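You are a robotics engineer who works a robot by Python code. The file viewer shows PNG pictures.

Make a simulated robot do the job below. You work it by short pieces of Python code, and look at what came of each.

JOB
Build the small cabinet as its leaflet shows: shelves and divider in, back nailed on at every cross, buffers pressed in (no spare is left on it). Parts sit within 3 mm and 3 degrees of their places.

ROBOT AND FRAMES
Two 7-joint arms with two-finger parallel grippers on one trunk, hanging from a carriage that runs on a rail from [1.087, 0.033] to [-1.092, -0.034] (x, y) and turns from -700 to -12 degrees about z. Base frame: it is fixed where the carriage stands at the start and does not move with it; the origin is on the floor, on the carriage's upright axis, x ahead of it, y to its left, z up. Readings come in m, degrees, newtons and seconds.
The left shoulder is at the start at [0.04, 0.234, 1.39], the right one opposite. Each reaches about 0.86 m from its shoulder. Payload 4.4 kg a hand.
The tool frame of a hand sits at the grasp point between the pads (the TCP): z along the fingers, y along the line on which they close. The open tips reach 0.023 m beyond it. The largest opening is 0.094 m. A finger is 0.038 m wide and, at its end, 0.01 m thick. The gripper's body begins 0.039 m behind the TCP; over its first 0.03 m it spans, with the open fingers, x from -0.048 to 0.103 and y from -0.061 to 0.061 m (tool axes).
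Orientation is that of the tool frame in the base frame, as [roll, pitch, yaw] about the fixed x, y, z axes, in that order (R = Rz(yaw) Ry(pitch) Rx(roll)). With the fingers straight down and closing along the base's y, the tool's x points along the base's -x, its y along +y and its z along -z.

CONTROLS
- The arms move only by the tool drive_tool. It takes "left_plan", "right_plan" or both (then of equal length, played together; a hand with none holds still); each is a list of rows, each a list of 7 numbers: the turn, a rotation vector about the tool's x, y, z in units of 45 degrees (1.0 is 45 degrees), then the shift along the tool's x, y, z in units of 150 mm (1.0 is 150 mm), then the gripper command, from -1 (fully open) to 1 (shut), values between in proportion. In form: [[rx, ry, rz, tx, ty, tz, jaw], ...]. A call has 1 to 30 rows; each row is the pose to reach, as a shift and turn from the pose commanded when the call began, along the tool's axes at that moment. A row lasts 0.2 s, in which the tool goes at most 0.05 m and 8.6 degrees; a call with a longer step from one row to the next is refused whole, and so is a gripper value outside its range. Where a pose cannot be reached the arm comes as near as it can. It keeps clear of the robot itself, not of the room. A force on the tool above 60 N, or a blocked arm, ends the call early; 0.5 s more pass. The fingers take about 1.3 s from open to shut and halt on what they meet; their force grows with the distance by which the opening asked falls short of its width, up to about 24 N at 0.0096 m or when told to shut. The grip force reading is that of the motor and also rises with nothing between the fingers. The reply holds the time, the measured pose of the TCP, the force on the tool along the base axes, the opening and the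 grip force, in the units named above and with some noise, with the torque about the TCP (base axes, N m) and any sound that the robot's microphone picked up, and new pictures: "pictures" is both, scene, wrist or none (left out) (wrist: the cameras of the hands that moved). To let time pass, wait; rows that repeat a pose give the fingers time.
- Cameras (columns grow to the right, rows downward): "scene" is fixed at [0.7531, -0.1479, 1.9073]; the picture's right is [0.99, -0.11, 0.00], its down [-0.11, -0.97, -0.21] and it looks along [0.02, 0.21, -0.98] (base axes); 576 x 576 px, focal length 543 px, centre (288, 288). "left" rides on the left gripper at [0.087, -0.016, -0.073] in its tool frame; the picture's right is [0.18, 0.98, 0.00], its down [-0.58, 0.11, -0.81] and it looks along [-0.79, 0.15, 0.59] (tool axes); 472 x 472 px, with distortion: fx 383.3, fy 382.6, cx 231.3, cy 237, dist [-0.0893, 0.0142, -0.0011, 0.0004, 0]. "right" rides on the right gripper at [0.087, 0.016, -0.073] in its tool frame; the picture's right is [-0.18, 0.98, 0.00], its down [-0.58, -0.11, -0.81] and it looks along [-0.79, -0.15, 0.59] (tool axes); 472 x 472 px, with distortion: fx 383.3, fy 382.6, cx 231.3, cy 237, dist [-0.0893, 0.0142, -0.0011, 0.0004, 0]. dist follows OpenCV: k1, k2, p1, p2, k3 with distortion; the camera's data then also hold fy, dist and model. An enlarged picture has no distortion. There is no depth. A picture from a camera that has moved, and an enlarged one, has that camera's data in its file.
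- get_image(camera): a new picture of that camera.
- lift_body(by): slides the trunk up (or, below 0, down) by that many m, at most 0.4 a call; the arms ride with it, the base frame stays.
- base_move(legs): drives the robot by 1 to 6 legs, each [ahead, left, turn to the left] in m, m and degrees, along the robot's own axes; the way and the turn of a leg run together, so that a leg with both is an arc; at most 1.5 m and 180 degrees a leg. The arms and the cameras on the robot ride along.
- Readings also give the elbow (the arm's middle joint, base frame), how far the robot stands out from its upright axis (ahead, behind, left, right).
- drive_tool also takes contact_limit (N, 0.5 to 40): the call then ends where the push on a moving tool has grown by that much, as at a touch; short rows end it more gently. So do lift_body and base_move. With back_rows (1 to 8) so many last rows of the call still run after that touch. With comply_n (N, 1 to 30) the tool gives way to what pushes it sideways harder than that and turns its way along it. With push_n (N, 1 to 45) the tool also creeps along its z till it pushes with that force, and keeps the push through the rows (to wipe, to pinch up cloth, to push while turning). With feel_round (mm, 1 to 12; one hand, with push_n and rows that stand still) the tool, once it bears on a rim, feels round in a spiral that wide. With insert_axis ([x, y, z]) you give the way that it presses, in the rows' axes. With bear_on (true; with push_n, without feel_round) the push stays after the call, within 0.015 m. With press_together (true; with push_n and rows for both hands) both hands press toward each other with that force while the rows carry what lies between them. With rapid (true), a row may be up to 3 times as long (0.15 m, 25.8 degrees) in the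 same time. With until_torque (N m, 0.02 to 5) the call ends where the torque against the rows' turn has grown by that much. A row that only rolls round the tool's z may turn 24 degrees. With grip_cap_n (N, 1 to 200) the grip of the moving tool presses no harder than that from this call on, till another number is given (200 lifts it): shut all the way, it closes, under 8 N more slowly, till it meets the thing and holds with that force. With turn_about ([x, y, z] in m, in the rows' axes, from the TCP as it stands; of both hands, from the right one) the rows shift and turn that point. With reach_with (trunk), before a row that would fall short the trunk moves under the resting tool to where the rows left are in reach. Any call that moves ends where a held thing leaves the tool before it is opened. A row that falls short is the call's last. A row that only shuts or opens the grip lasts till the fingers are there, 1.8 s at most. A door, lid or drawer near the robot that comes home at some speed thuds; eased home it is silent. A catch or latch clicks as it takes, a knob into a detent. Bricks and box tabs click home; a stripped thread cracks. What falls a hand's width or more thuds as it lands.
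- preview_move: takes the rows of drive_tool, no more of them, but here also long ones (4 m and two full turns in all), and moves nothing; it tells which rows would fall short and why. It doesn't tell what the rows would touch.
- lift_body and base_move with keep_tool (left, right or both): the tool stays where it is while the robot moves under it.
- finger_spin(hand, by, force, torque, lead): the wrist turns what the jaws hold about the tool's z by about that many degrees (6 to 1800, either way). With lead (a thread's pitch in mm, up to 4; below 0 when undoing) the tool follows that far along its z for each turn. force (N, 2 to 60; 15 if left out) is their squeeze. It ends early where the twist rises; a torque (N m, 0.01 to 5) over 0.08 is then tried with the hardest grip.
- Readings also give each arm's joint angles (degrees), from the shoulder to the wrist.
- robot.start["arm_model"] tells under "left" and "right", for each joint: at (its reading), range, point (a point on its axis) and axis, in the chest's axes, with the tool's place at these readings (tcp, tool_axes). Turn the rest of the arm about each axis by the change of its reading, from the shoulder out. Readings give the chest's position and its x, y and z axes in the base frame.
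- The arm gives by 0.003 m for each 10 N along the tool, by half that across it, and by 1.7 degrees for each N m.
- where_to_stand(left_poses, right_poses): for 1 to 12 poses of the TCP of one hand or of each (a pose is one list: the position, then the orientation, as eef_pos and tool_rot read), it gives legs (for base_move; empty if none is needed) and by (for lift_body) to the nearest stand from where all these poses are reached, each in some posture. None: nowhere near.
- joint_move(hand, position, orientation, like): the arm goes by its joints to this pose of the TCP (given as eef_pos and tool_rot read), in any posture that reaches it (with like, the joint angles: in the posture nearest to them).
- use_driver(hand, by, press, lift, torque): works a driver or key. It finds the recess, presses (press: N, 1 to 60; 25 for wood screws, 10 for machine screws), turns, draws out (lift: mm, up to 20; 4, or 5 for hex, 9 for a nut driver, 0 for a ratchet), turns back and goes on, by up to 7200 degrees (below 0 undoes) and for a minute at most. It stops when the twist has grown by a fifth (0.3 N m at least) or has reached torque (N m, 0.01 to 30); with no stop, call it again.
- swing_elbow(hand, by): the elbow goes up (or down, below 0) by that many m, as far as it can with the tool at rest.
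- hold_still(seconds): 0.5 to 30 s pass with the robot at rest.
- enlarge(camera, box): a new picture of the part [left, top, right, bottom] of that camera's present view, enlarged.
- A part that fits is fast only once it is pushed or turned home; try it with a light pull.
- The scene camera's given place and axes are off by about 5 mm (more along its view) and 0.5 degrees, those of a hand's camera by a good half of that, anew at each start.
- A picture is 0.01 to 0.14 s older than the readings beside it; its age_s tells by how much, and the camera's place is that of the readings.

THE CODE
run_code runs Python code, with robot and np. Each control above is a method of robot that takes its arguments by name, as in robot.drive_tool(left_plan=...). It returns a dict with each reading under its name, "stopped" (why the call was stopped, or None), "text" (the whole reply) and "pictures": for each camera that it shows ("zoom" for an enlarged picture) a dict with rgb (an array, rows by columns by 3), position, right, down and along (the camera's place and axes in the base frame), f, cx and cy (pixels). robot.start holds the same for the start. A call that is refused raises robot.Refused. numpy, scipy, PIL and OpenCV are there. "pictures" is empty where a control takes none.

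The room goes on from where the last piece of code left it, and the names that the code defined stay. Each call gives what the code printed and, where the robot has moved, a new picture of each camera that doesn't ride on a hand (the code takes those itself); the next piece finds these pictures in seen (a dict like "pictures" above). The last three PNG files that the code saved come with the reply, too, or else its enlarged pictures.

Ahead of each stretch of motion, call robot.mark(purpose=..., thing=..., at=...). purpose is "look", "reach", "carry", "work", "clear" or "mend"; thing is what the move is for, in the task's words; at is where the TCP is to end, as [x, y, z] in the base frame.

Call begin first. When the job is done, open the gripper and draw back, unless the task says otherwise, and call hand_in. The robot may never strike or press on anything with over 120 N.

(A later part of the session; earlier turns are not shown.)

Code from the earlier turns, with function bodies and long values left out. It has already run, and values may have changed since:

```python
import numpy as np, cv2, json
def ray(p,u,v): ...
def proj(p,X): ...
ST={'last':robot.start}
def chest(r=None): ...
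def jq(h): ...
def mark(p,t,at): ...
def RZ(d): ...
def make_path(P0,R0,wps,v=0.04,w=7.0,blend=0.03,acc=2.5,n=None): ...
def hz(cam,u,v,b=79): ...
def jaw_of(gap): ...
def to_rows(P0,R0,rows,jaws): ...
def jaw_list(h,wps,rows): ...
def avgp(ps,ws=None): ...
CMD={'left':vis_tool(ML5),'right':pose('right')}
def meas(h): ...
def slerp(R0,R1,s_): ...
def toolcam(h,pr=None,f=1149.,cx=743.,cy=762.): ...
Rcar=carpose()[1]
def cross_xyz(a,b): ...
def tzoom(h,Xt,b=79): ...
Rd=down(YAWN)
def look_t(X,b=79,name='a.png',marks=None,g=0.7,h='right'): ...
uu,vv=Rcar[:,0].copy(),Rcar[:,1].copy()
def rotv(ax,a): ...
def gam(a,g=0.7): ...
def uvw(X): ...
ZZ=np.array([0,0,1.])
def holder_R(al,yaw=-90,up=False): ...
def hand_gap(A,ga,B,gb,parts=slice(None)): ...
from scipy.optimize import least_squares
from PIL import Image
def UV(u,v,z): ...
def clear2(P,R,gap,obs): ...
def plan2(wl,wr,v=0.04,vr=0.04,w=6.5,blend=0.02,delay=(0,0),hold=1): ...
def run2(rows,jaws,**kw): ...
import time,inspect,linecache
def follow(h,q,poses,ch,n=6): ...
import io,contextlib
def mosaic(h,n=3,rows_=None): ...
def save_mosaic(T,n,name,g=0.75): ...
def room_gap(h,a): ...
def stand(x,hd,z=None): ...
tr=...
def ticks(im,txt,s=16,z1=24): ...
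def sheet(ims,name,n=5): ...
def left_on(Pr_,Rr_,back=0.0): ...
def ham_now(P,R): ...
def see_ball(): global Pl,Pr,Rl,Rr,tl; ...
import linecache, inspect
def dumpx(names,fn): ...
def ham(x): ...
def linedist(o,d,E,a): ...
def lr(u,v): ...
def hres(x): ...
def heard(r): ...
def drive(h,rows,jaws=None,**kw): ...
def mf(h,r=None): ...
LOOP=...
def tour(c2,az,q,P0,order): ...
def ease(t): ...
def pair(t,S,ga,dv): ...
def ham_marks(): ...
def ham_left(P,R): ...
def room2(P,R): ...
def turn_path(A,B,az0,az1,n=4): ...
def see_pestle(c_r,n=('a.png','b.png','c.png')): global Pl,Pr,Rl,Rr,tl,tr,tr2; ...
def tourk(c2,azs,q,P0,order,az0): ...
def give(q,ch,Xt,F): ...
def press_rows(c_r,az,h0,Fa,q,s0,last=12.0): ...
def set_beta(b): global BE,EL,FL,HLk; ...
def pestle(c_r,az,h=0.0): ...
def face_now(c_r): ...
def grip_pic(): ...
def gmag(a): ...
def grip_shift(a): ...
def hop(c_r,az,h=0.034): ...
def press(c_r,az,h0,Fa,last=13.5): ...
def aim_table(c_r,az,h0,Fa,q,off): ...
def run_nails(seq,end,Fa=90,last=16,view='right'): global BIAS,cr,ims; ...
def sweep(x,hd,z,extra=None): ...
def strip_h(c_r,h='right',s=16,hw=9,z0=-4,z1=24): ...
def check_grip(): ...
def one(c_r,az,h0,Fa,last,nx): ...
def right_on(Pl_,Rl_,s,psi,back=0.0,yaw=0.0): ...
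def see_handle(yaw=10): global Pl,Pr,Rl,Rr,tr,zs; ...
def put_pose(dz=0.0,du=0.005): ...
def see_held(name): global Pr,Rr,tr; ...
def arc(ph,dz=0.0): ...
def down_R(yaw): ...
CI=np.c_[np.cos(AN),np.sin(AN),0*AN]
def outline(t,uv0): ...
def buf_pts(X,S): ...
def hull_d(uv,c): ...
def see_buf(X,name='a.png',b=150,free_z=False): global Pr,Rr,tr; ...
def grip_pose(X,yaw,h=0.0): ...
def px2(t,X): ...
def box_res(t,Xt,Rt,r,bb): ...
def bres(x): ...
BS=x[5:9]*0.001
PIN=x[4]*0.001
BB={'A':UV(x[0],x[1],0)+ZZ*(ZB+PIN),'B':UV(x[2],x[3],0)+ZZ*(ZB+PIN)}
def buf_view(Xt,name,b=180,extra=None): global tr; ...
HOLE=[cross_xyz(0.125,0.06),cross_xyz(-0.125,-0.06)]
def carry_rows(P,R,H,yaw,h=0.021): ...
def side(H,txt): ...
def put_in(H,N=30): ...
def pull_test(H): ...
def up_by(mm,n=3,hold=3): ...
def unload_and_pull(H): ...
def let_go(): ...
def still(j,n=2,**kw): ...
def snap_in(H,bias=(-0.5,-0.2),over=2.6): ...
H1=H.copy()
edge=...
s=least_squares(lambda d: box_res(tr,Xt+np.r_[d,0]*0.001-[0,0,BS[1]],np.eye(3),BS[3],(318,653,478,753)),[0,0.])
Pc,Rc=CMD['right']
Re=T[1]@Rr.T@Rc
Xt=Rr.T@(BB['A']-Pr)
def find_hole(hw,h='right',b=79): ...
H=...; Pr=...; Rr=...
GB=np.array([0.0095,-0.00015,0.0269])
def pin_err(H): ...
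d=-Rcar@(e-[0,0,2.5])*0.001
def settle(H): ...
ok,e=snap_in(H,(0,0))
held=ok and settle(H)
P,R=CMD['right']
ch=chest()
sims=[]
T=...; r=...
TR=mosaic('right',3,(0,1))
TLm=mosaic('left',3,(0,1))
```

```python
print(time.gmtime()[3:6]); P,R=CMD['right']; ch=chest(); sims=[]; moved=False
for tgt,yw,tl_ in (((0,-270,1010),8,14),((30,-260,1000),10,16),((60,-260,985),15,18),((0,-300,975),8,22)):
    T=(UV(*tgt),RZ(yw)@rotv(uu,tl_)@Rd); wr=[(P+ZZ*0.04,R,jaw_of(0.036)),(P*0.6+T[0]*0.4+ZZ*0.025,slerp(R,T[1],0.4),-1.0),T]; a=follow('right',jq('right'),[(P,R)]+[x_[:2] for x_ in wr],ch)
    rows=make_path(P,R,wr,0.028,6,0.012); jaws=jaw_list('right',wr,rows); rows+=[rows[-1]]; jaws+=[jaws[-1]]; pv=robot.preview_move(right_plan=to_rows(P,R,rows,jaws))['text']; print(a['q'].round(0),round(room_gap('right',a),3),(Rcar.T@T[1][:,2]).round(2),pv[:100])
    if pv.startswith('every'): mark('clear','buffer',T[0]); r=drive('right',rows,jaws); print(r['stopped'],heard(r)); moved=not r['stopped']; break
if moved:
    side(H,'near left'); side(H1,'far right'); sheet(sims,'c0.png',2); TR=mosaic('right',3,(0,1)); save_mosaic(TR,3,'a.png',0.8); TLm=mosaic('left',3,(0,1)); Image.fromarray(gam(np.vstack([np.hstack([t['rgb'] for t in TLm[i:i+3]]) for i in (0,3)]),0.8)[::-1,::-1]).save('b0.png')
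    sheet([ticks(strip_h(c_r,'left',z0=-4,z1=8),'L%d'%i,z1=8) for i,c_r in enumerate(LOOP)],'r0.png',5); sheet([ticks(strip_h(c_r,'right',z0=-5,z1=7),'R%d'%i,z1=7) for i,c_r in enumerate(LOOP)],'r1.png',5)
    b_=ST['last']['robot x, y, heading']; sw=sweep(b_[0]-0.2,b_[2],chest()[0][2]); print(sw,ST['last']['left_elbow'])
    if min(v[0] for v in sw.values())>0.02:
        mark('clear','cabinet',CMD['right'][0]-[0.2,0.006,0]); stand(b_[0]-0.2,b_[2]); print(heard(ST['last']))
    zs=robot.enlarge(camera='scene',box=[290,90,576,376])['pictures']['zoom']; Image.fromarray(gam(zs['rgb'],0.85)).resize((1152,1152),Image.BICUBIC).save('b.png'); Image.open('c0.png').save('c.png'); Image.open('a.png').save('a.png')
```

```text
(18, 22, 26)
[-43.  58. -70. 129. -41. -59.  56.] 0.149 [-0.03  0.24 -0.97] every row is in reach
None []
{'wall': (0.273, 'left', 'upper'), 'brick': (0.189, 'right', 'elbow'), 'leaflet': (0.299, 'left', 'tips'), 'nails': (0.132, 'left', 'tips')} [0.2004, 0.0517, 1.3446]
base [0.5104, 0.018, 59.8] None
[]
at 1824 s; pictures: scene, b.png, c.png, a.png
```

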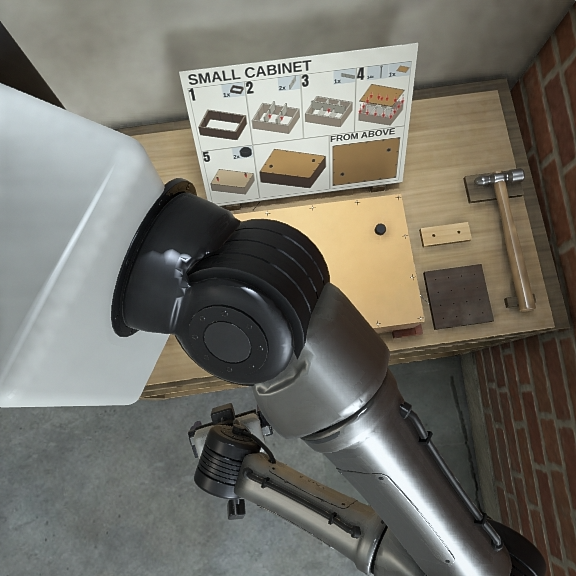

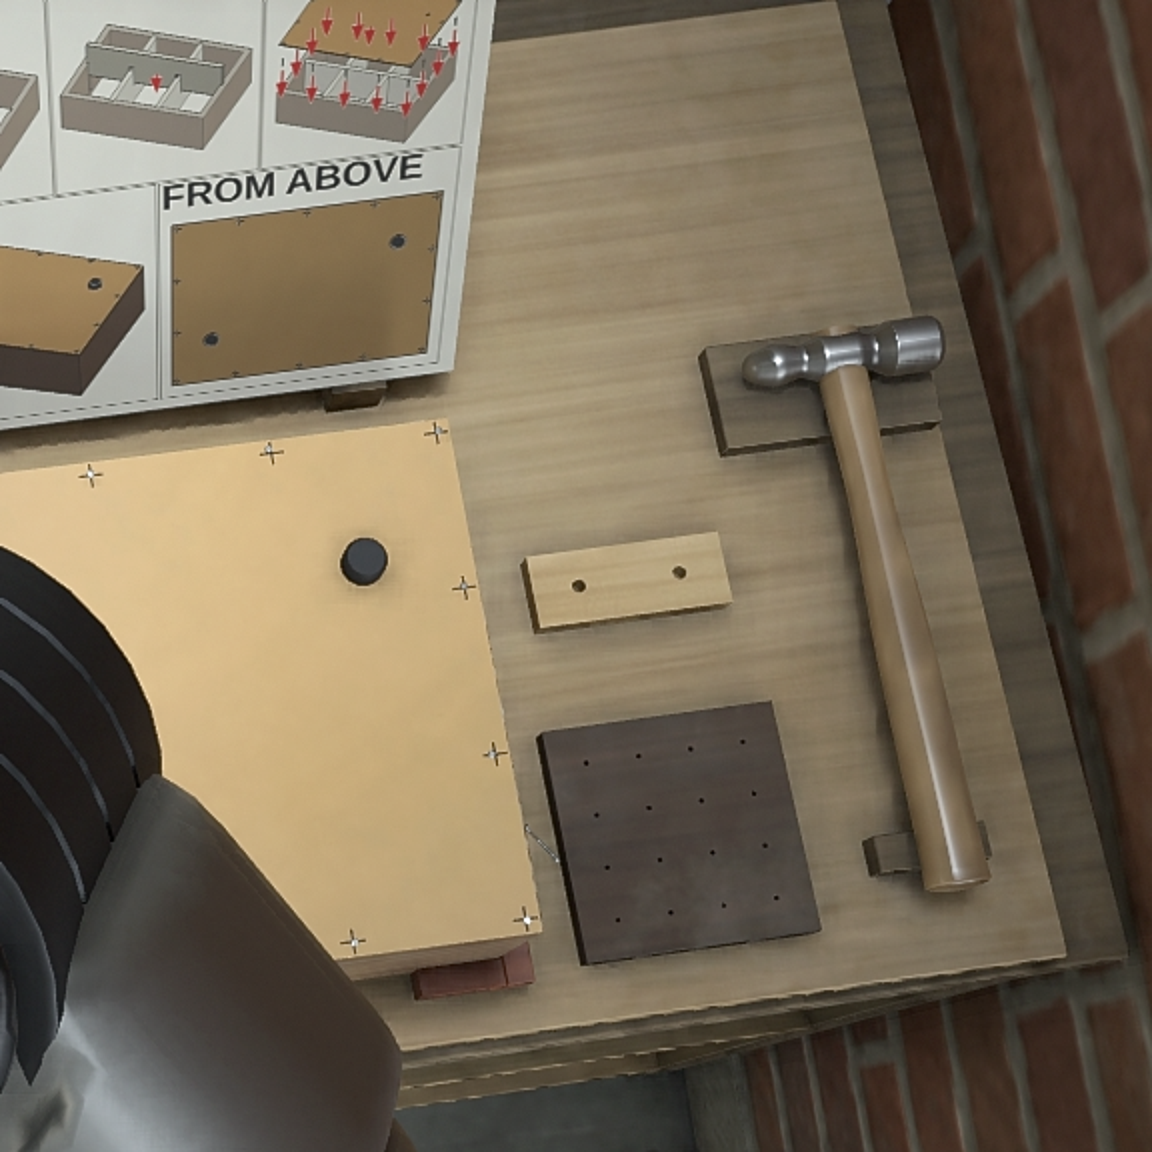

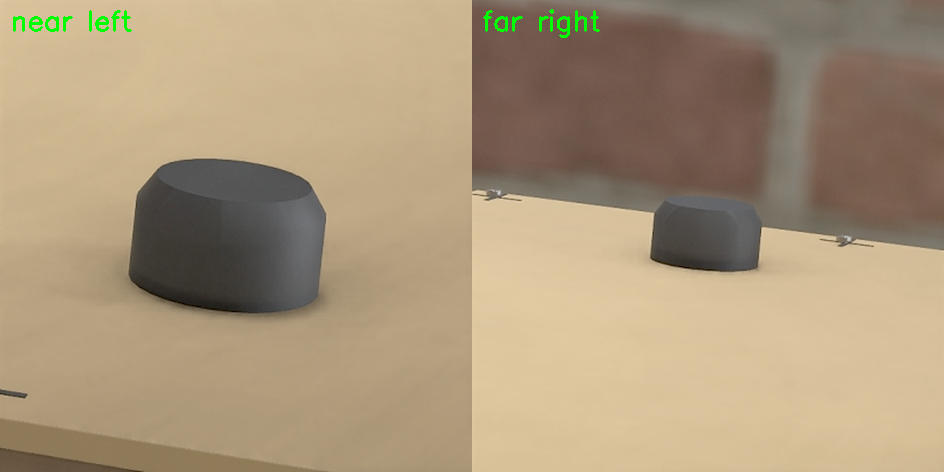

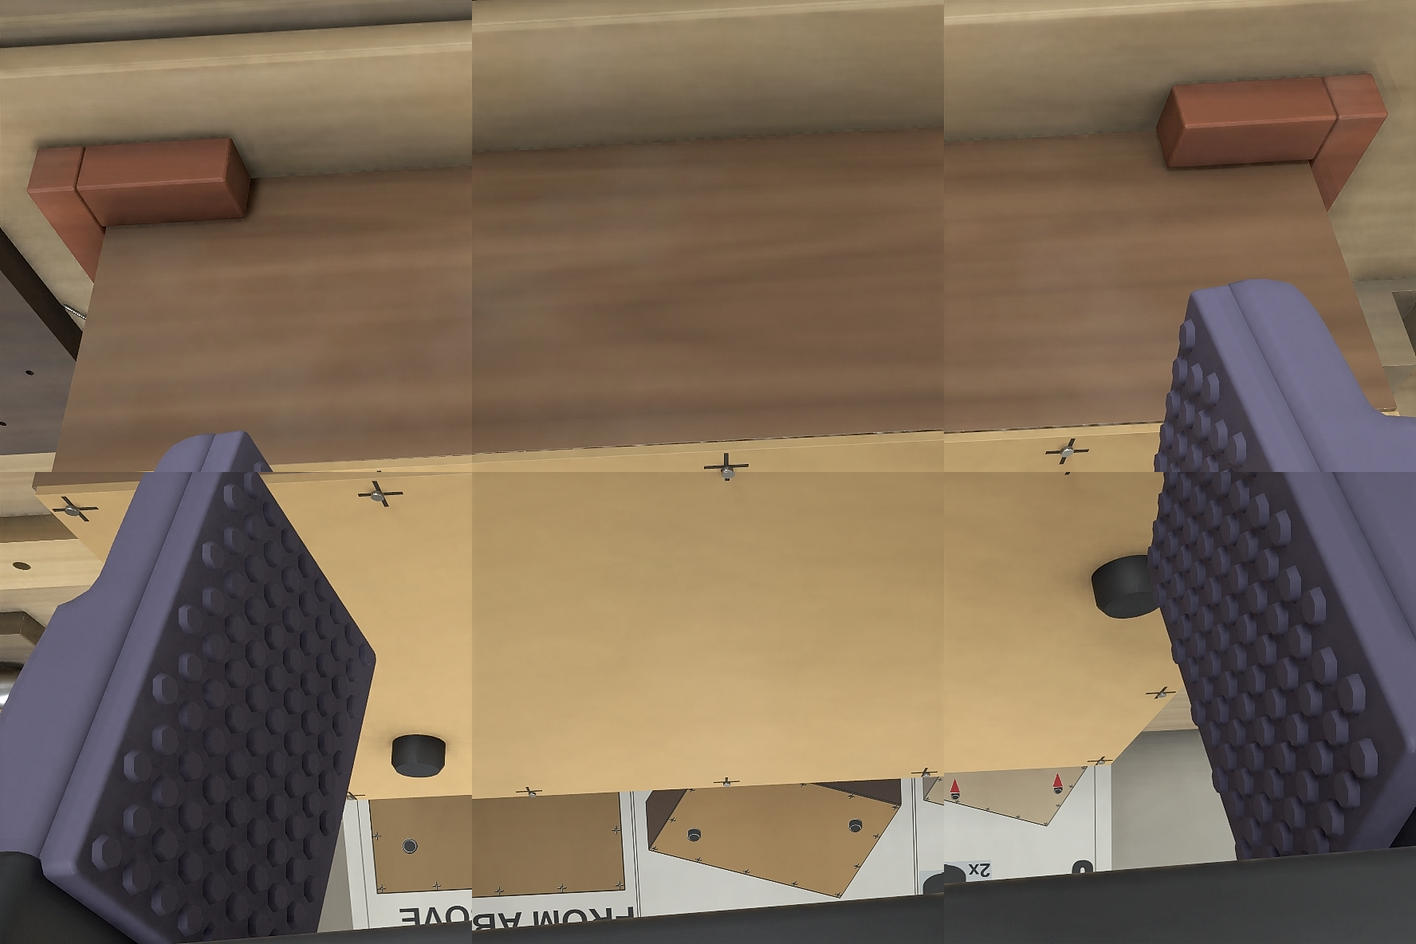

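View /workdir/runs/start0/r0.png

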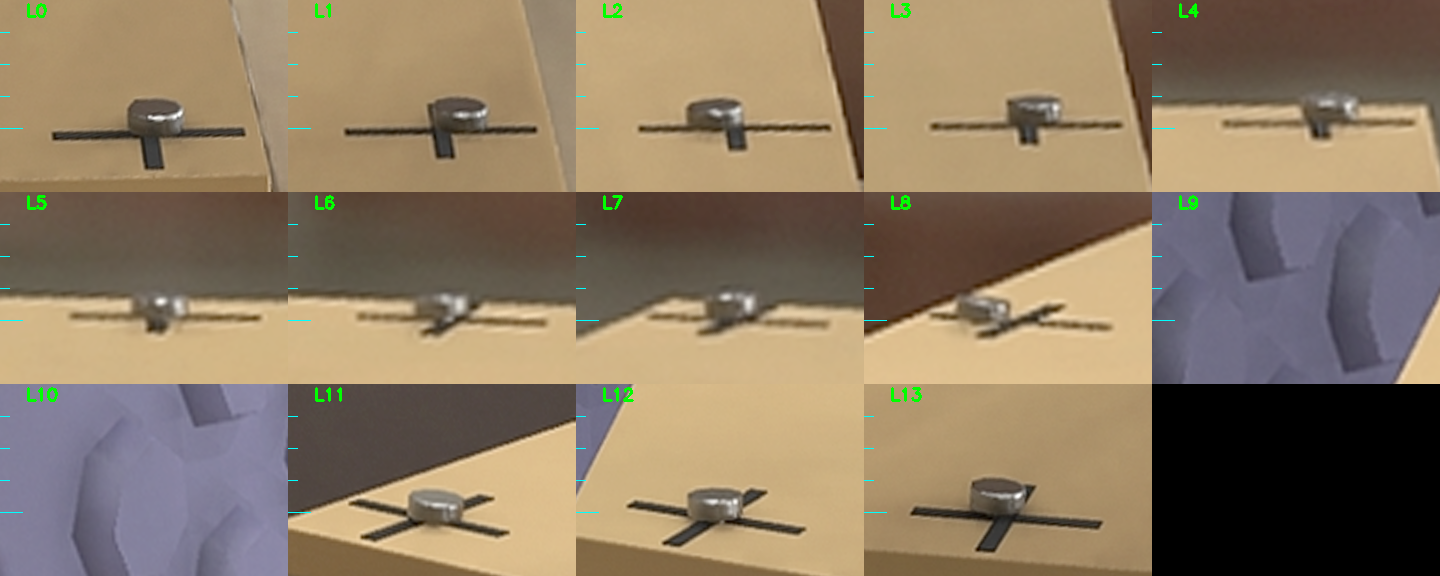

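View /workdir/runs/start0/b0.png

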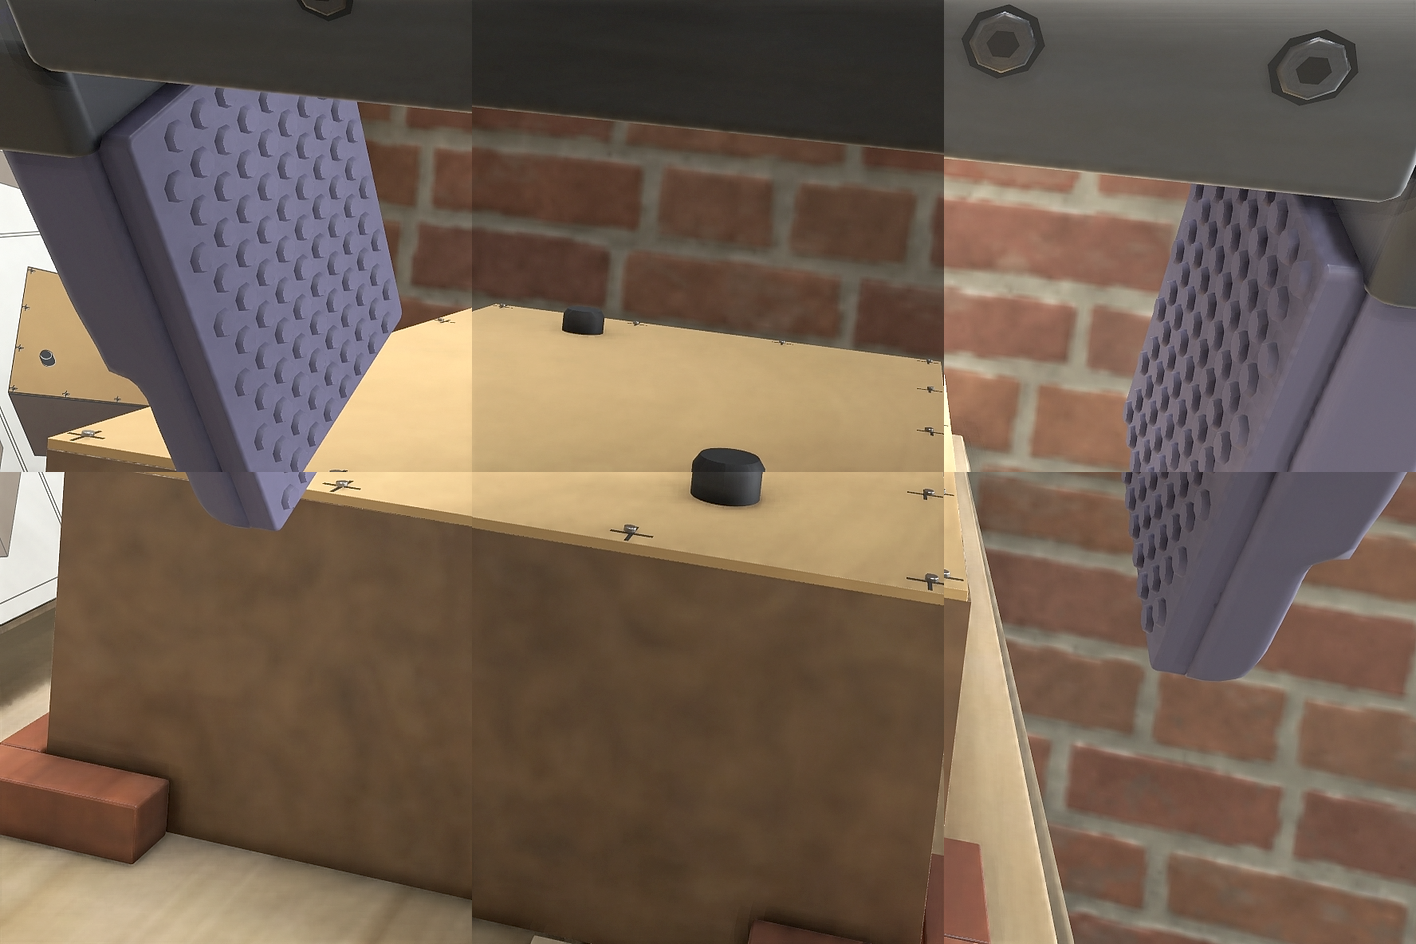

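View /workdir/runs/start0/r1.png

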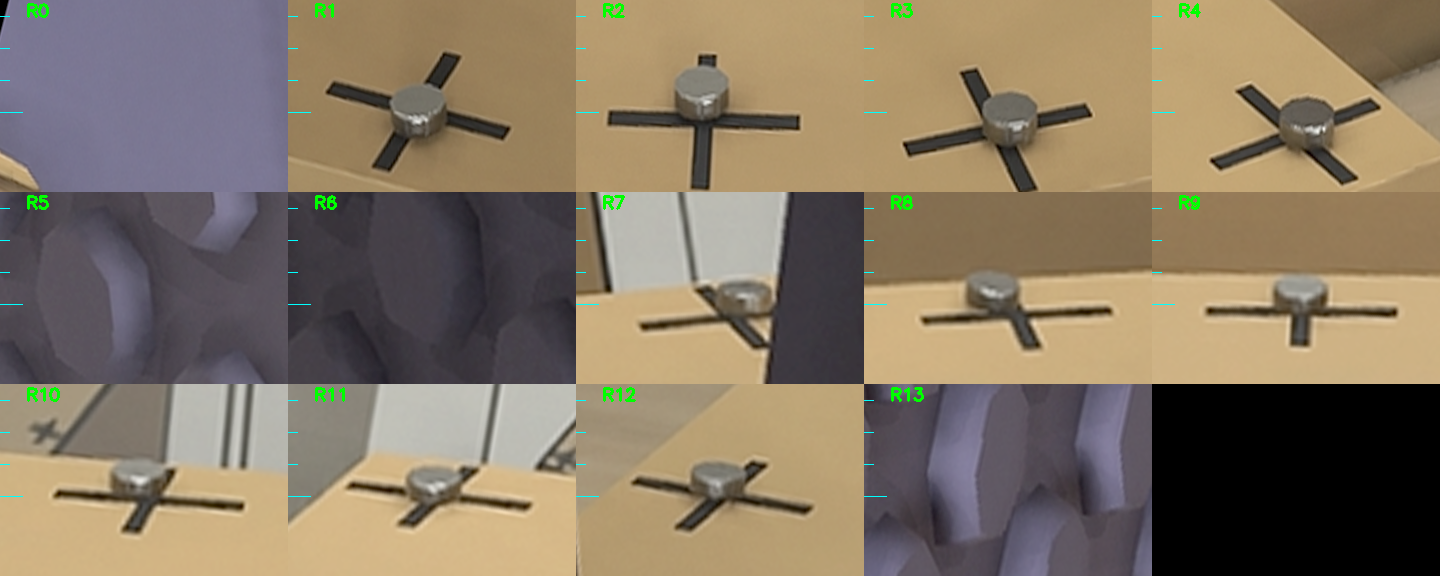

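```python
print(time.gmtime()[3:6]); cands=[]
def ridges(t,name,zplane):
    g=np.log(t['rgb'].astype(np.float32).mean(2)+12); H_,W_=g.shape; o,d=ray(t,W_/2,H_/2)
    if d[2]>-0.12: return
    for z in zplane:
        X=o+d*(z-o[2])/d[2]; on_bench=0.25<X[0]<1.42 and -0.16<X[1]<0.58
        if z>0.5 and not on_bench: continue
        ppm=t['f']/np.linalg.norm(X-o)/1000; k=min(1,2.0/ppm); gs=cv2.resize(g,None,fx=k,fy=k,interpolation=cv2.INTER_AREA); L=17*ppm*k; w=max(0.9,0.6*ppm*k); n=int(L*1.1)+4; yy,xx=np.mgrid[-n:n+1,-n:n+1]; best=np.zeros_like(gs)
        for a in np.radians(np.arange(0,180,6)):
            s_,p=xx*np.cos(a)+yy*np.sin(a),-xx*np.sin(a)+yy*np.cos(a)
            def resp(c,l):
                m=(np.abs(s_-c)<l/2); f=lambda p0: cv2.filter2D(gs,-1,(lambda K: (K/K.sum()).astype(np.float32))(m*np.exp(-(p-p0)**2/(2*(0.6*w)**2)))); c0,a1,a2=f(0),f(3*w),f(-3*w); return np.maximum(np.minimum(c0-a1,c0-a2),np.minimum(a1-c0,a2-c0))
            best=np.maximum(best,np.minimum(resp(-L/4,L/2),resp(L/4,L/2))-np.maximum(0,np.maximum(resp(L*1.02,L/5),resp(-L*1.02,L/5))))
        v,u=np.unravel_index(best.argmax(),best.shape); u,v=int(u/k),int(v/k); o2,d2=ray(t,u,v); b=int(max(50,22*ppm)); crop=cv2.getRectSubPix(t['rgb'],(2*b,2*b),(u,v))
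        cands.append((float(best.max()),name,(o2+d2*(z-o2[2])/d2[2]).round(2),cv2.resize(gam(crop,0.8),(200,200),interpolation=cv2.INTER_CUBIC)))
t0=time.time(); TS=mosaic('scene',6)
for i,t in enumerate(TS): ridges(t,'s%d'%i,(0.7715,0.0))
cands.sort(key=lambda c:-c[0]); print(round(time.time()-t0),[(c[1],round(c[0],2),c[2].tolist()) for c in cands[:28]])
sheet([cv2.putText(np.ascontiguousarray(c[3]),c[1],(4,16),0,0.55,(0,255,0),1) for c in cands[:35]],'a.png',7)
Image.fromarray(gam(np.vstack([np.hstack([t['rgb'] for t in TS[i*6:i*6+6]]) for i in range(6)]),0.85)).save('m0.png')
TLm=mosaic('left',3,(0,1)); Image.fromarray(gam(np.vstack([np.hstack([t['rgb'] for t in TLm[i:i+3]]) for i in (0,3)]),0.8)[::-1,::-1]).save('b.png'); TR=mosaic('right',3,(0,1)); Image.fromarray(gam(np.vstack([np.hstack([t['rgb'] for t in TR[i:i+3]]) for i in (0,3)]),0.8)[::-1,::-1]).save('c.png')
r=ST['last']; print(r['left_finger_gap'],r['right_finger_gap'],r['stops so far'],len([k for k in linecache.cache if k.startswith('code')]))
```

```text
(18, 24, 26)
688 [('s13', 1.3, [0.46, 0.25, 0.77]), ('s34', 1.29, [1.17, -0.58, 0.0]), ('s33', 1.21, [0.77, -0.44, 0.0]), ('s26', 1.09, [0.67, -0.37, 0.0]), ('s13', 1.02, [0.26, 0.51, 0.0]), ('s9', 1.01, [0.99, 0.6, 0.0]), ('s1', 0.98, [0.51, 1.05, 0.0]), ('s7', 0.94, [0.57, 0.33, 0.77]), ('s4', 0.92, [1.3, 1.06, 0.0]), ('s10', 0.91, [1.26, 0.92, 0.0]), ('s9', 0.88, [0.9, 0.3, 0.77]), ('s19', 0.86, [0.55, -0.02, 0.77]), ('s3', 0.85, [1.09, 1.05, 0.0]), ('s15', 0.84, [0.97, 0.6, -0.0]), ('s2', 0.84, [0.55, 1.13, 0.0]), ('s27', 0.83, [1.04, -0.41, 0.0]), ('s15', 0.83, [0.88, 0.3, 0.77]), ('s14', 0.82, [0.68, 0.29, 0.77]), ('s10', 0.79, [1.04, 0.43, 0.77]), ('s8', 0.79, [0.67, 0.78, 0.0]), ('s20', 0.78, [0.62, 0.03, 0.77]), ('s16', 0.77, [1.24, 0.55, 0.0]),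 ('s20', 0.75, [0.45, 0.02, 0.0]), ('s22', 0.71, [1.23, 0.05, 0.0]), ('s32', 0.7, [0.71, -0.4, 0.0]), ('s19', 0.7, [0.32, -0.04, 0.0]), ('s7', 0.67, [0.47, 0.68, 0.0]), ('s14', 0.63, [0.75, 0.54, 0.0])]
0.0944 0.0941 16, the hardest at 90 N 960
at 1824 s; pictures: a.png, b.png, c.png
```

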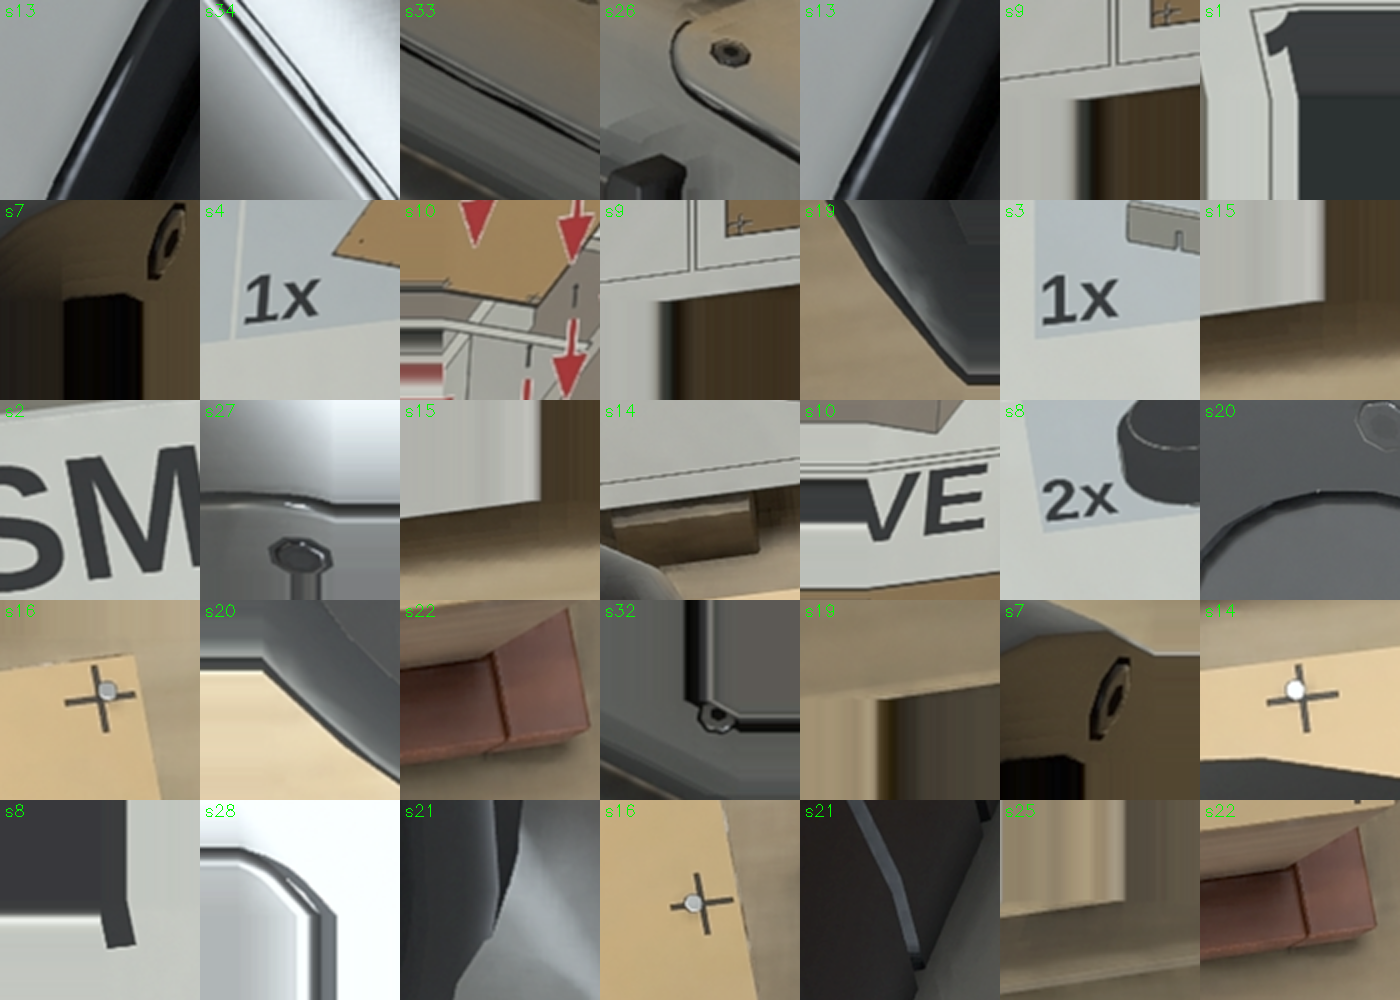

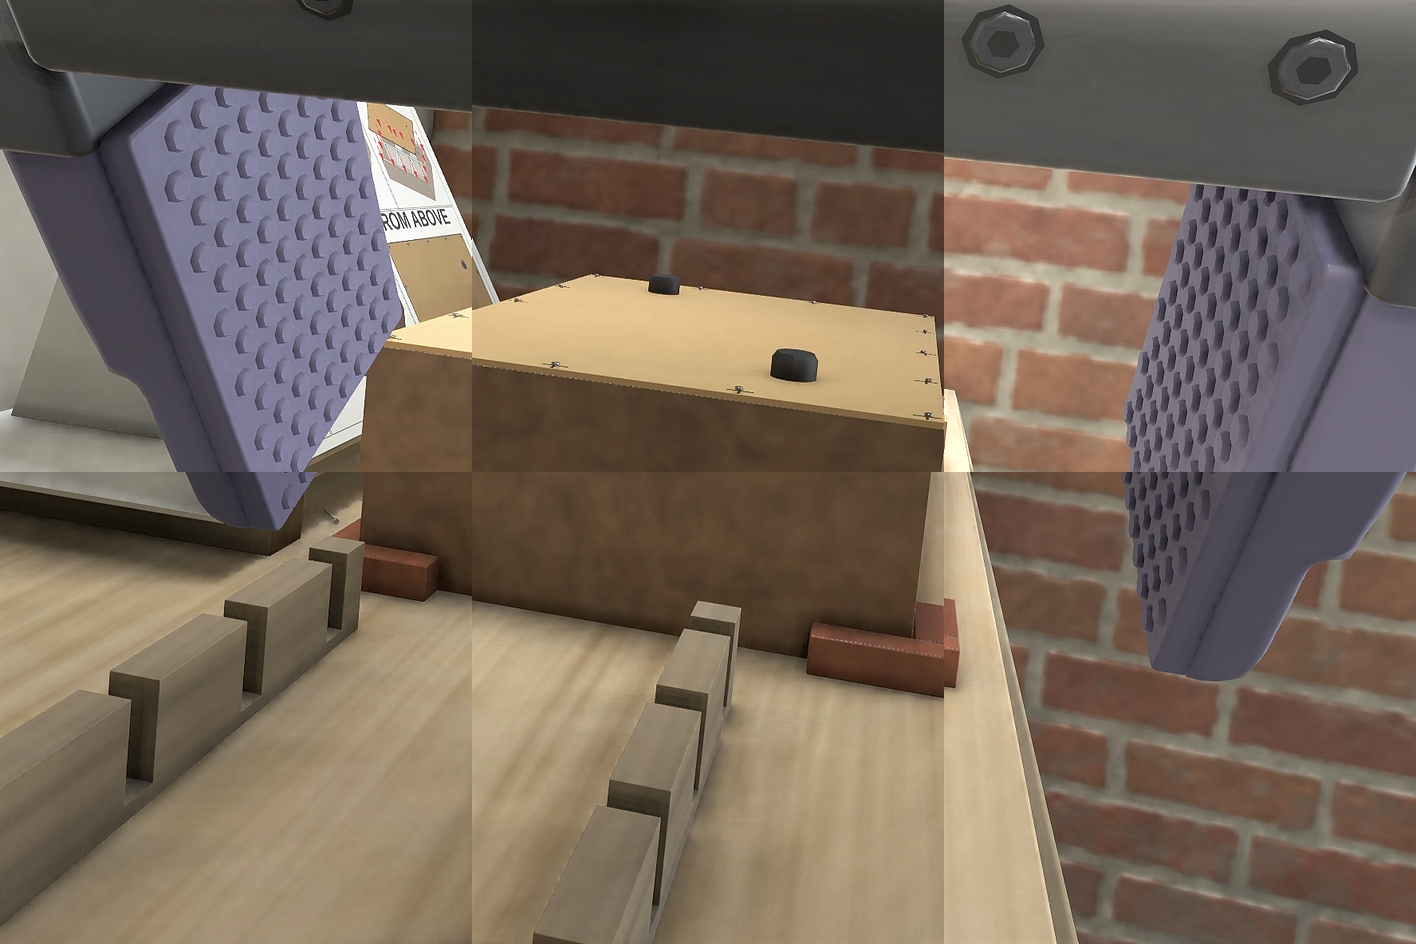

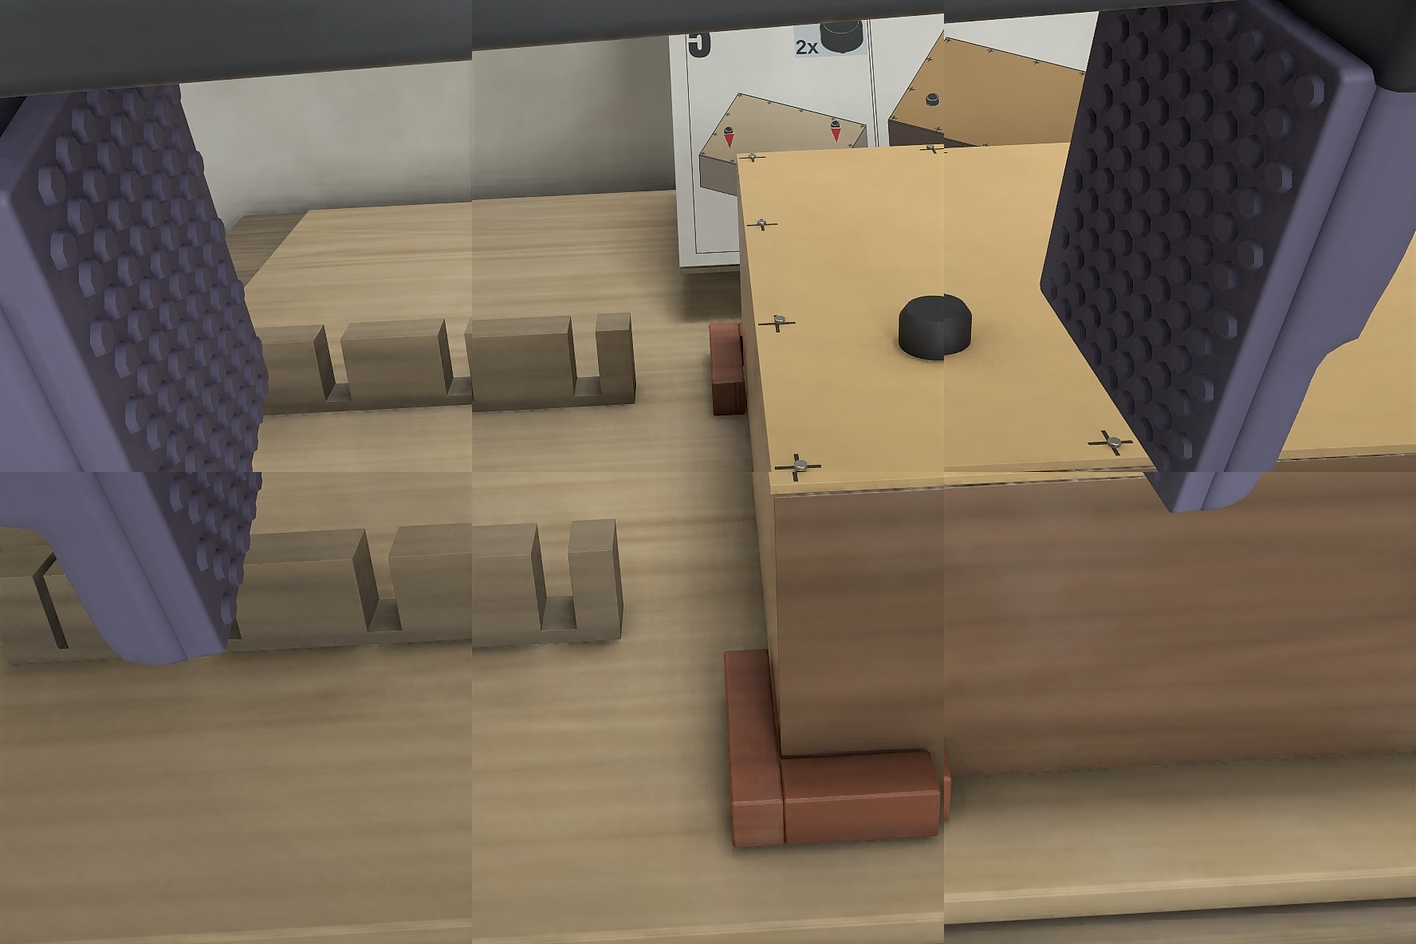

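```python
print(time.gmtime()[3:6]); P,R=avgp(list(meas('left'))); p=hz('left',361,142,60); t=toolcam('left',f=p['f'],cx=p['cx'],cy=p['cy']); t['rgb']=p['rgb']
Image.fromarray(gam(p['rgb'],0.6)[::-1,::-1]).resize((944,944),Image.BICUBIC).save('a.png')
o,d=ray(t,236,236); o=P+R@o; d=R@d; print('centre of the view on the board',uvw(o+d*(0.7725-o[2])/d[2]))
for q_ in ((100,236),(372,236),(236,150),(236,320)): o,d=ray(t,*q_); o=P+R@o; d=R@d; print((943-2*q_[0],943-2*q_[1]),uvw(o+d*(0.7725-o[2])/d[2]))
```

```text
(18, 36, 34)
centre of the view on the board [-106.6  179.7  772.5]
(743, 471) [-94.2 155.1 772.5]
(199, 471) [-118.7  203.6  772.5]
(471, 643) [-150.5  156.2  772.5]
(471, 303) [-56.  206.7 772.5]
at 1824 s; pictures: a.png
```

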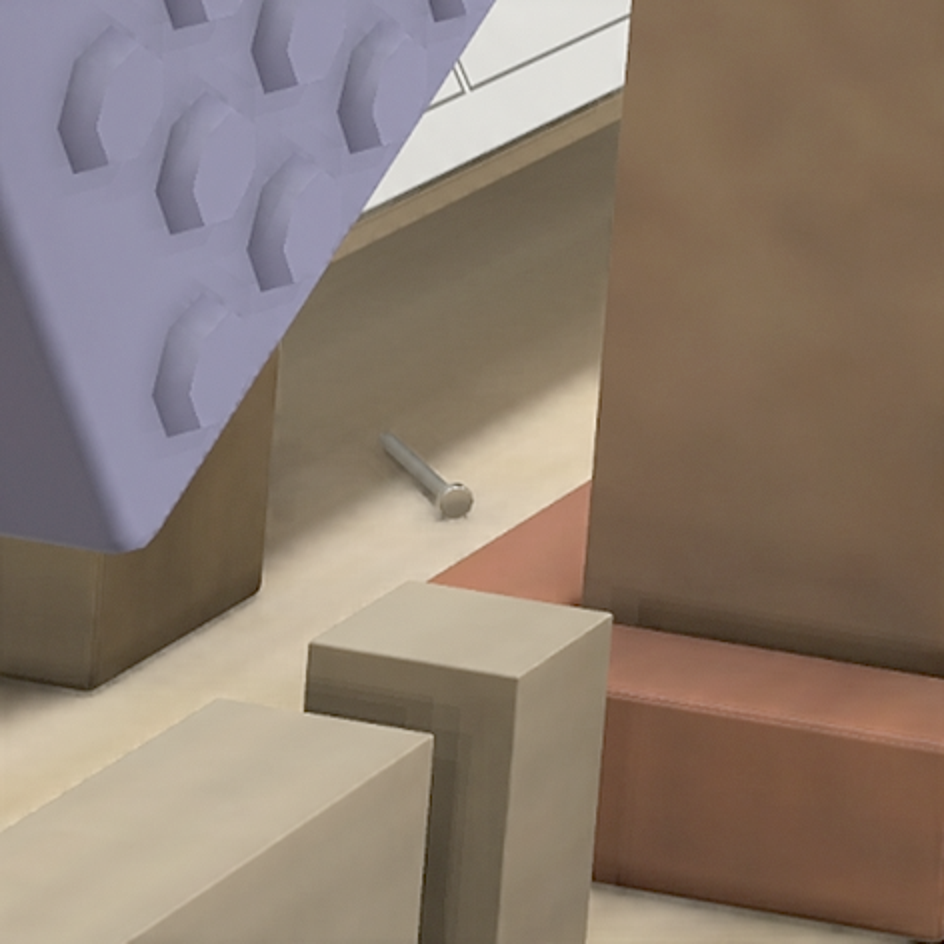

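Request:
hand_in()

```text
Handed in.
```

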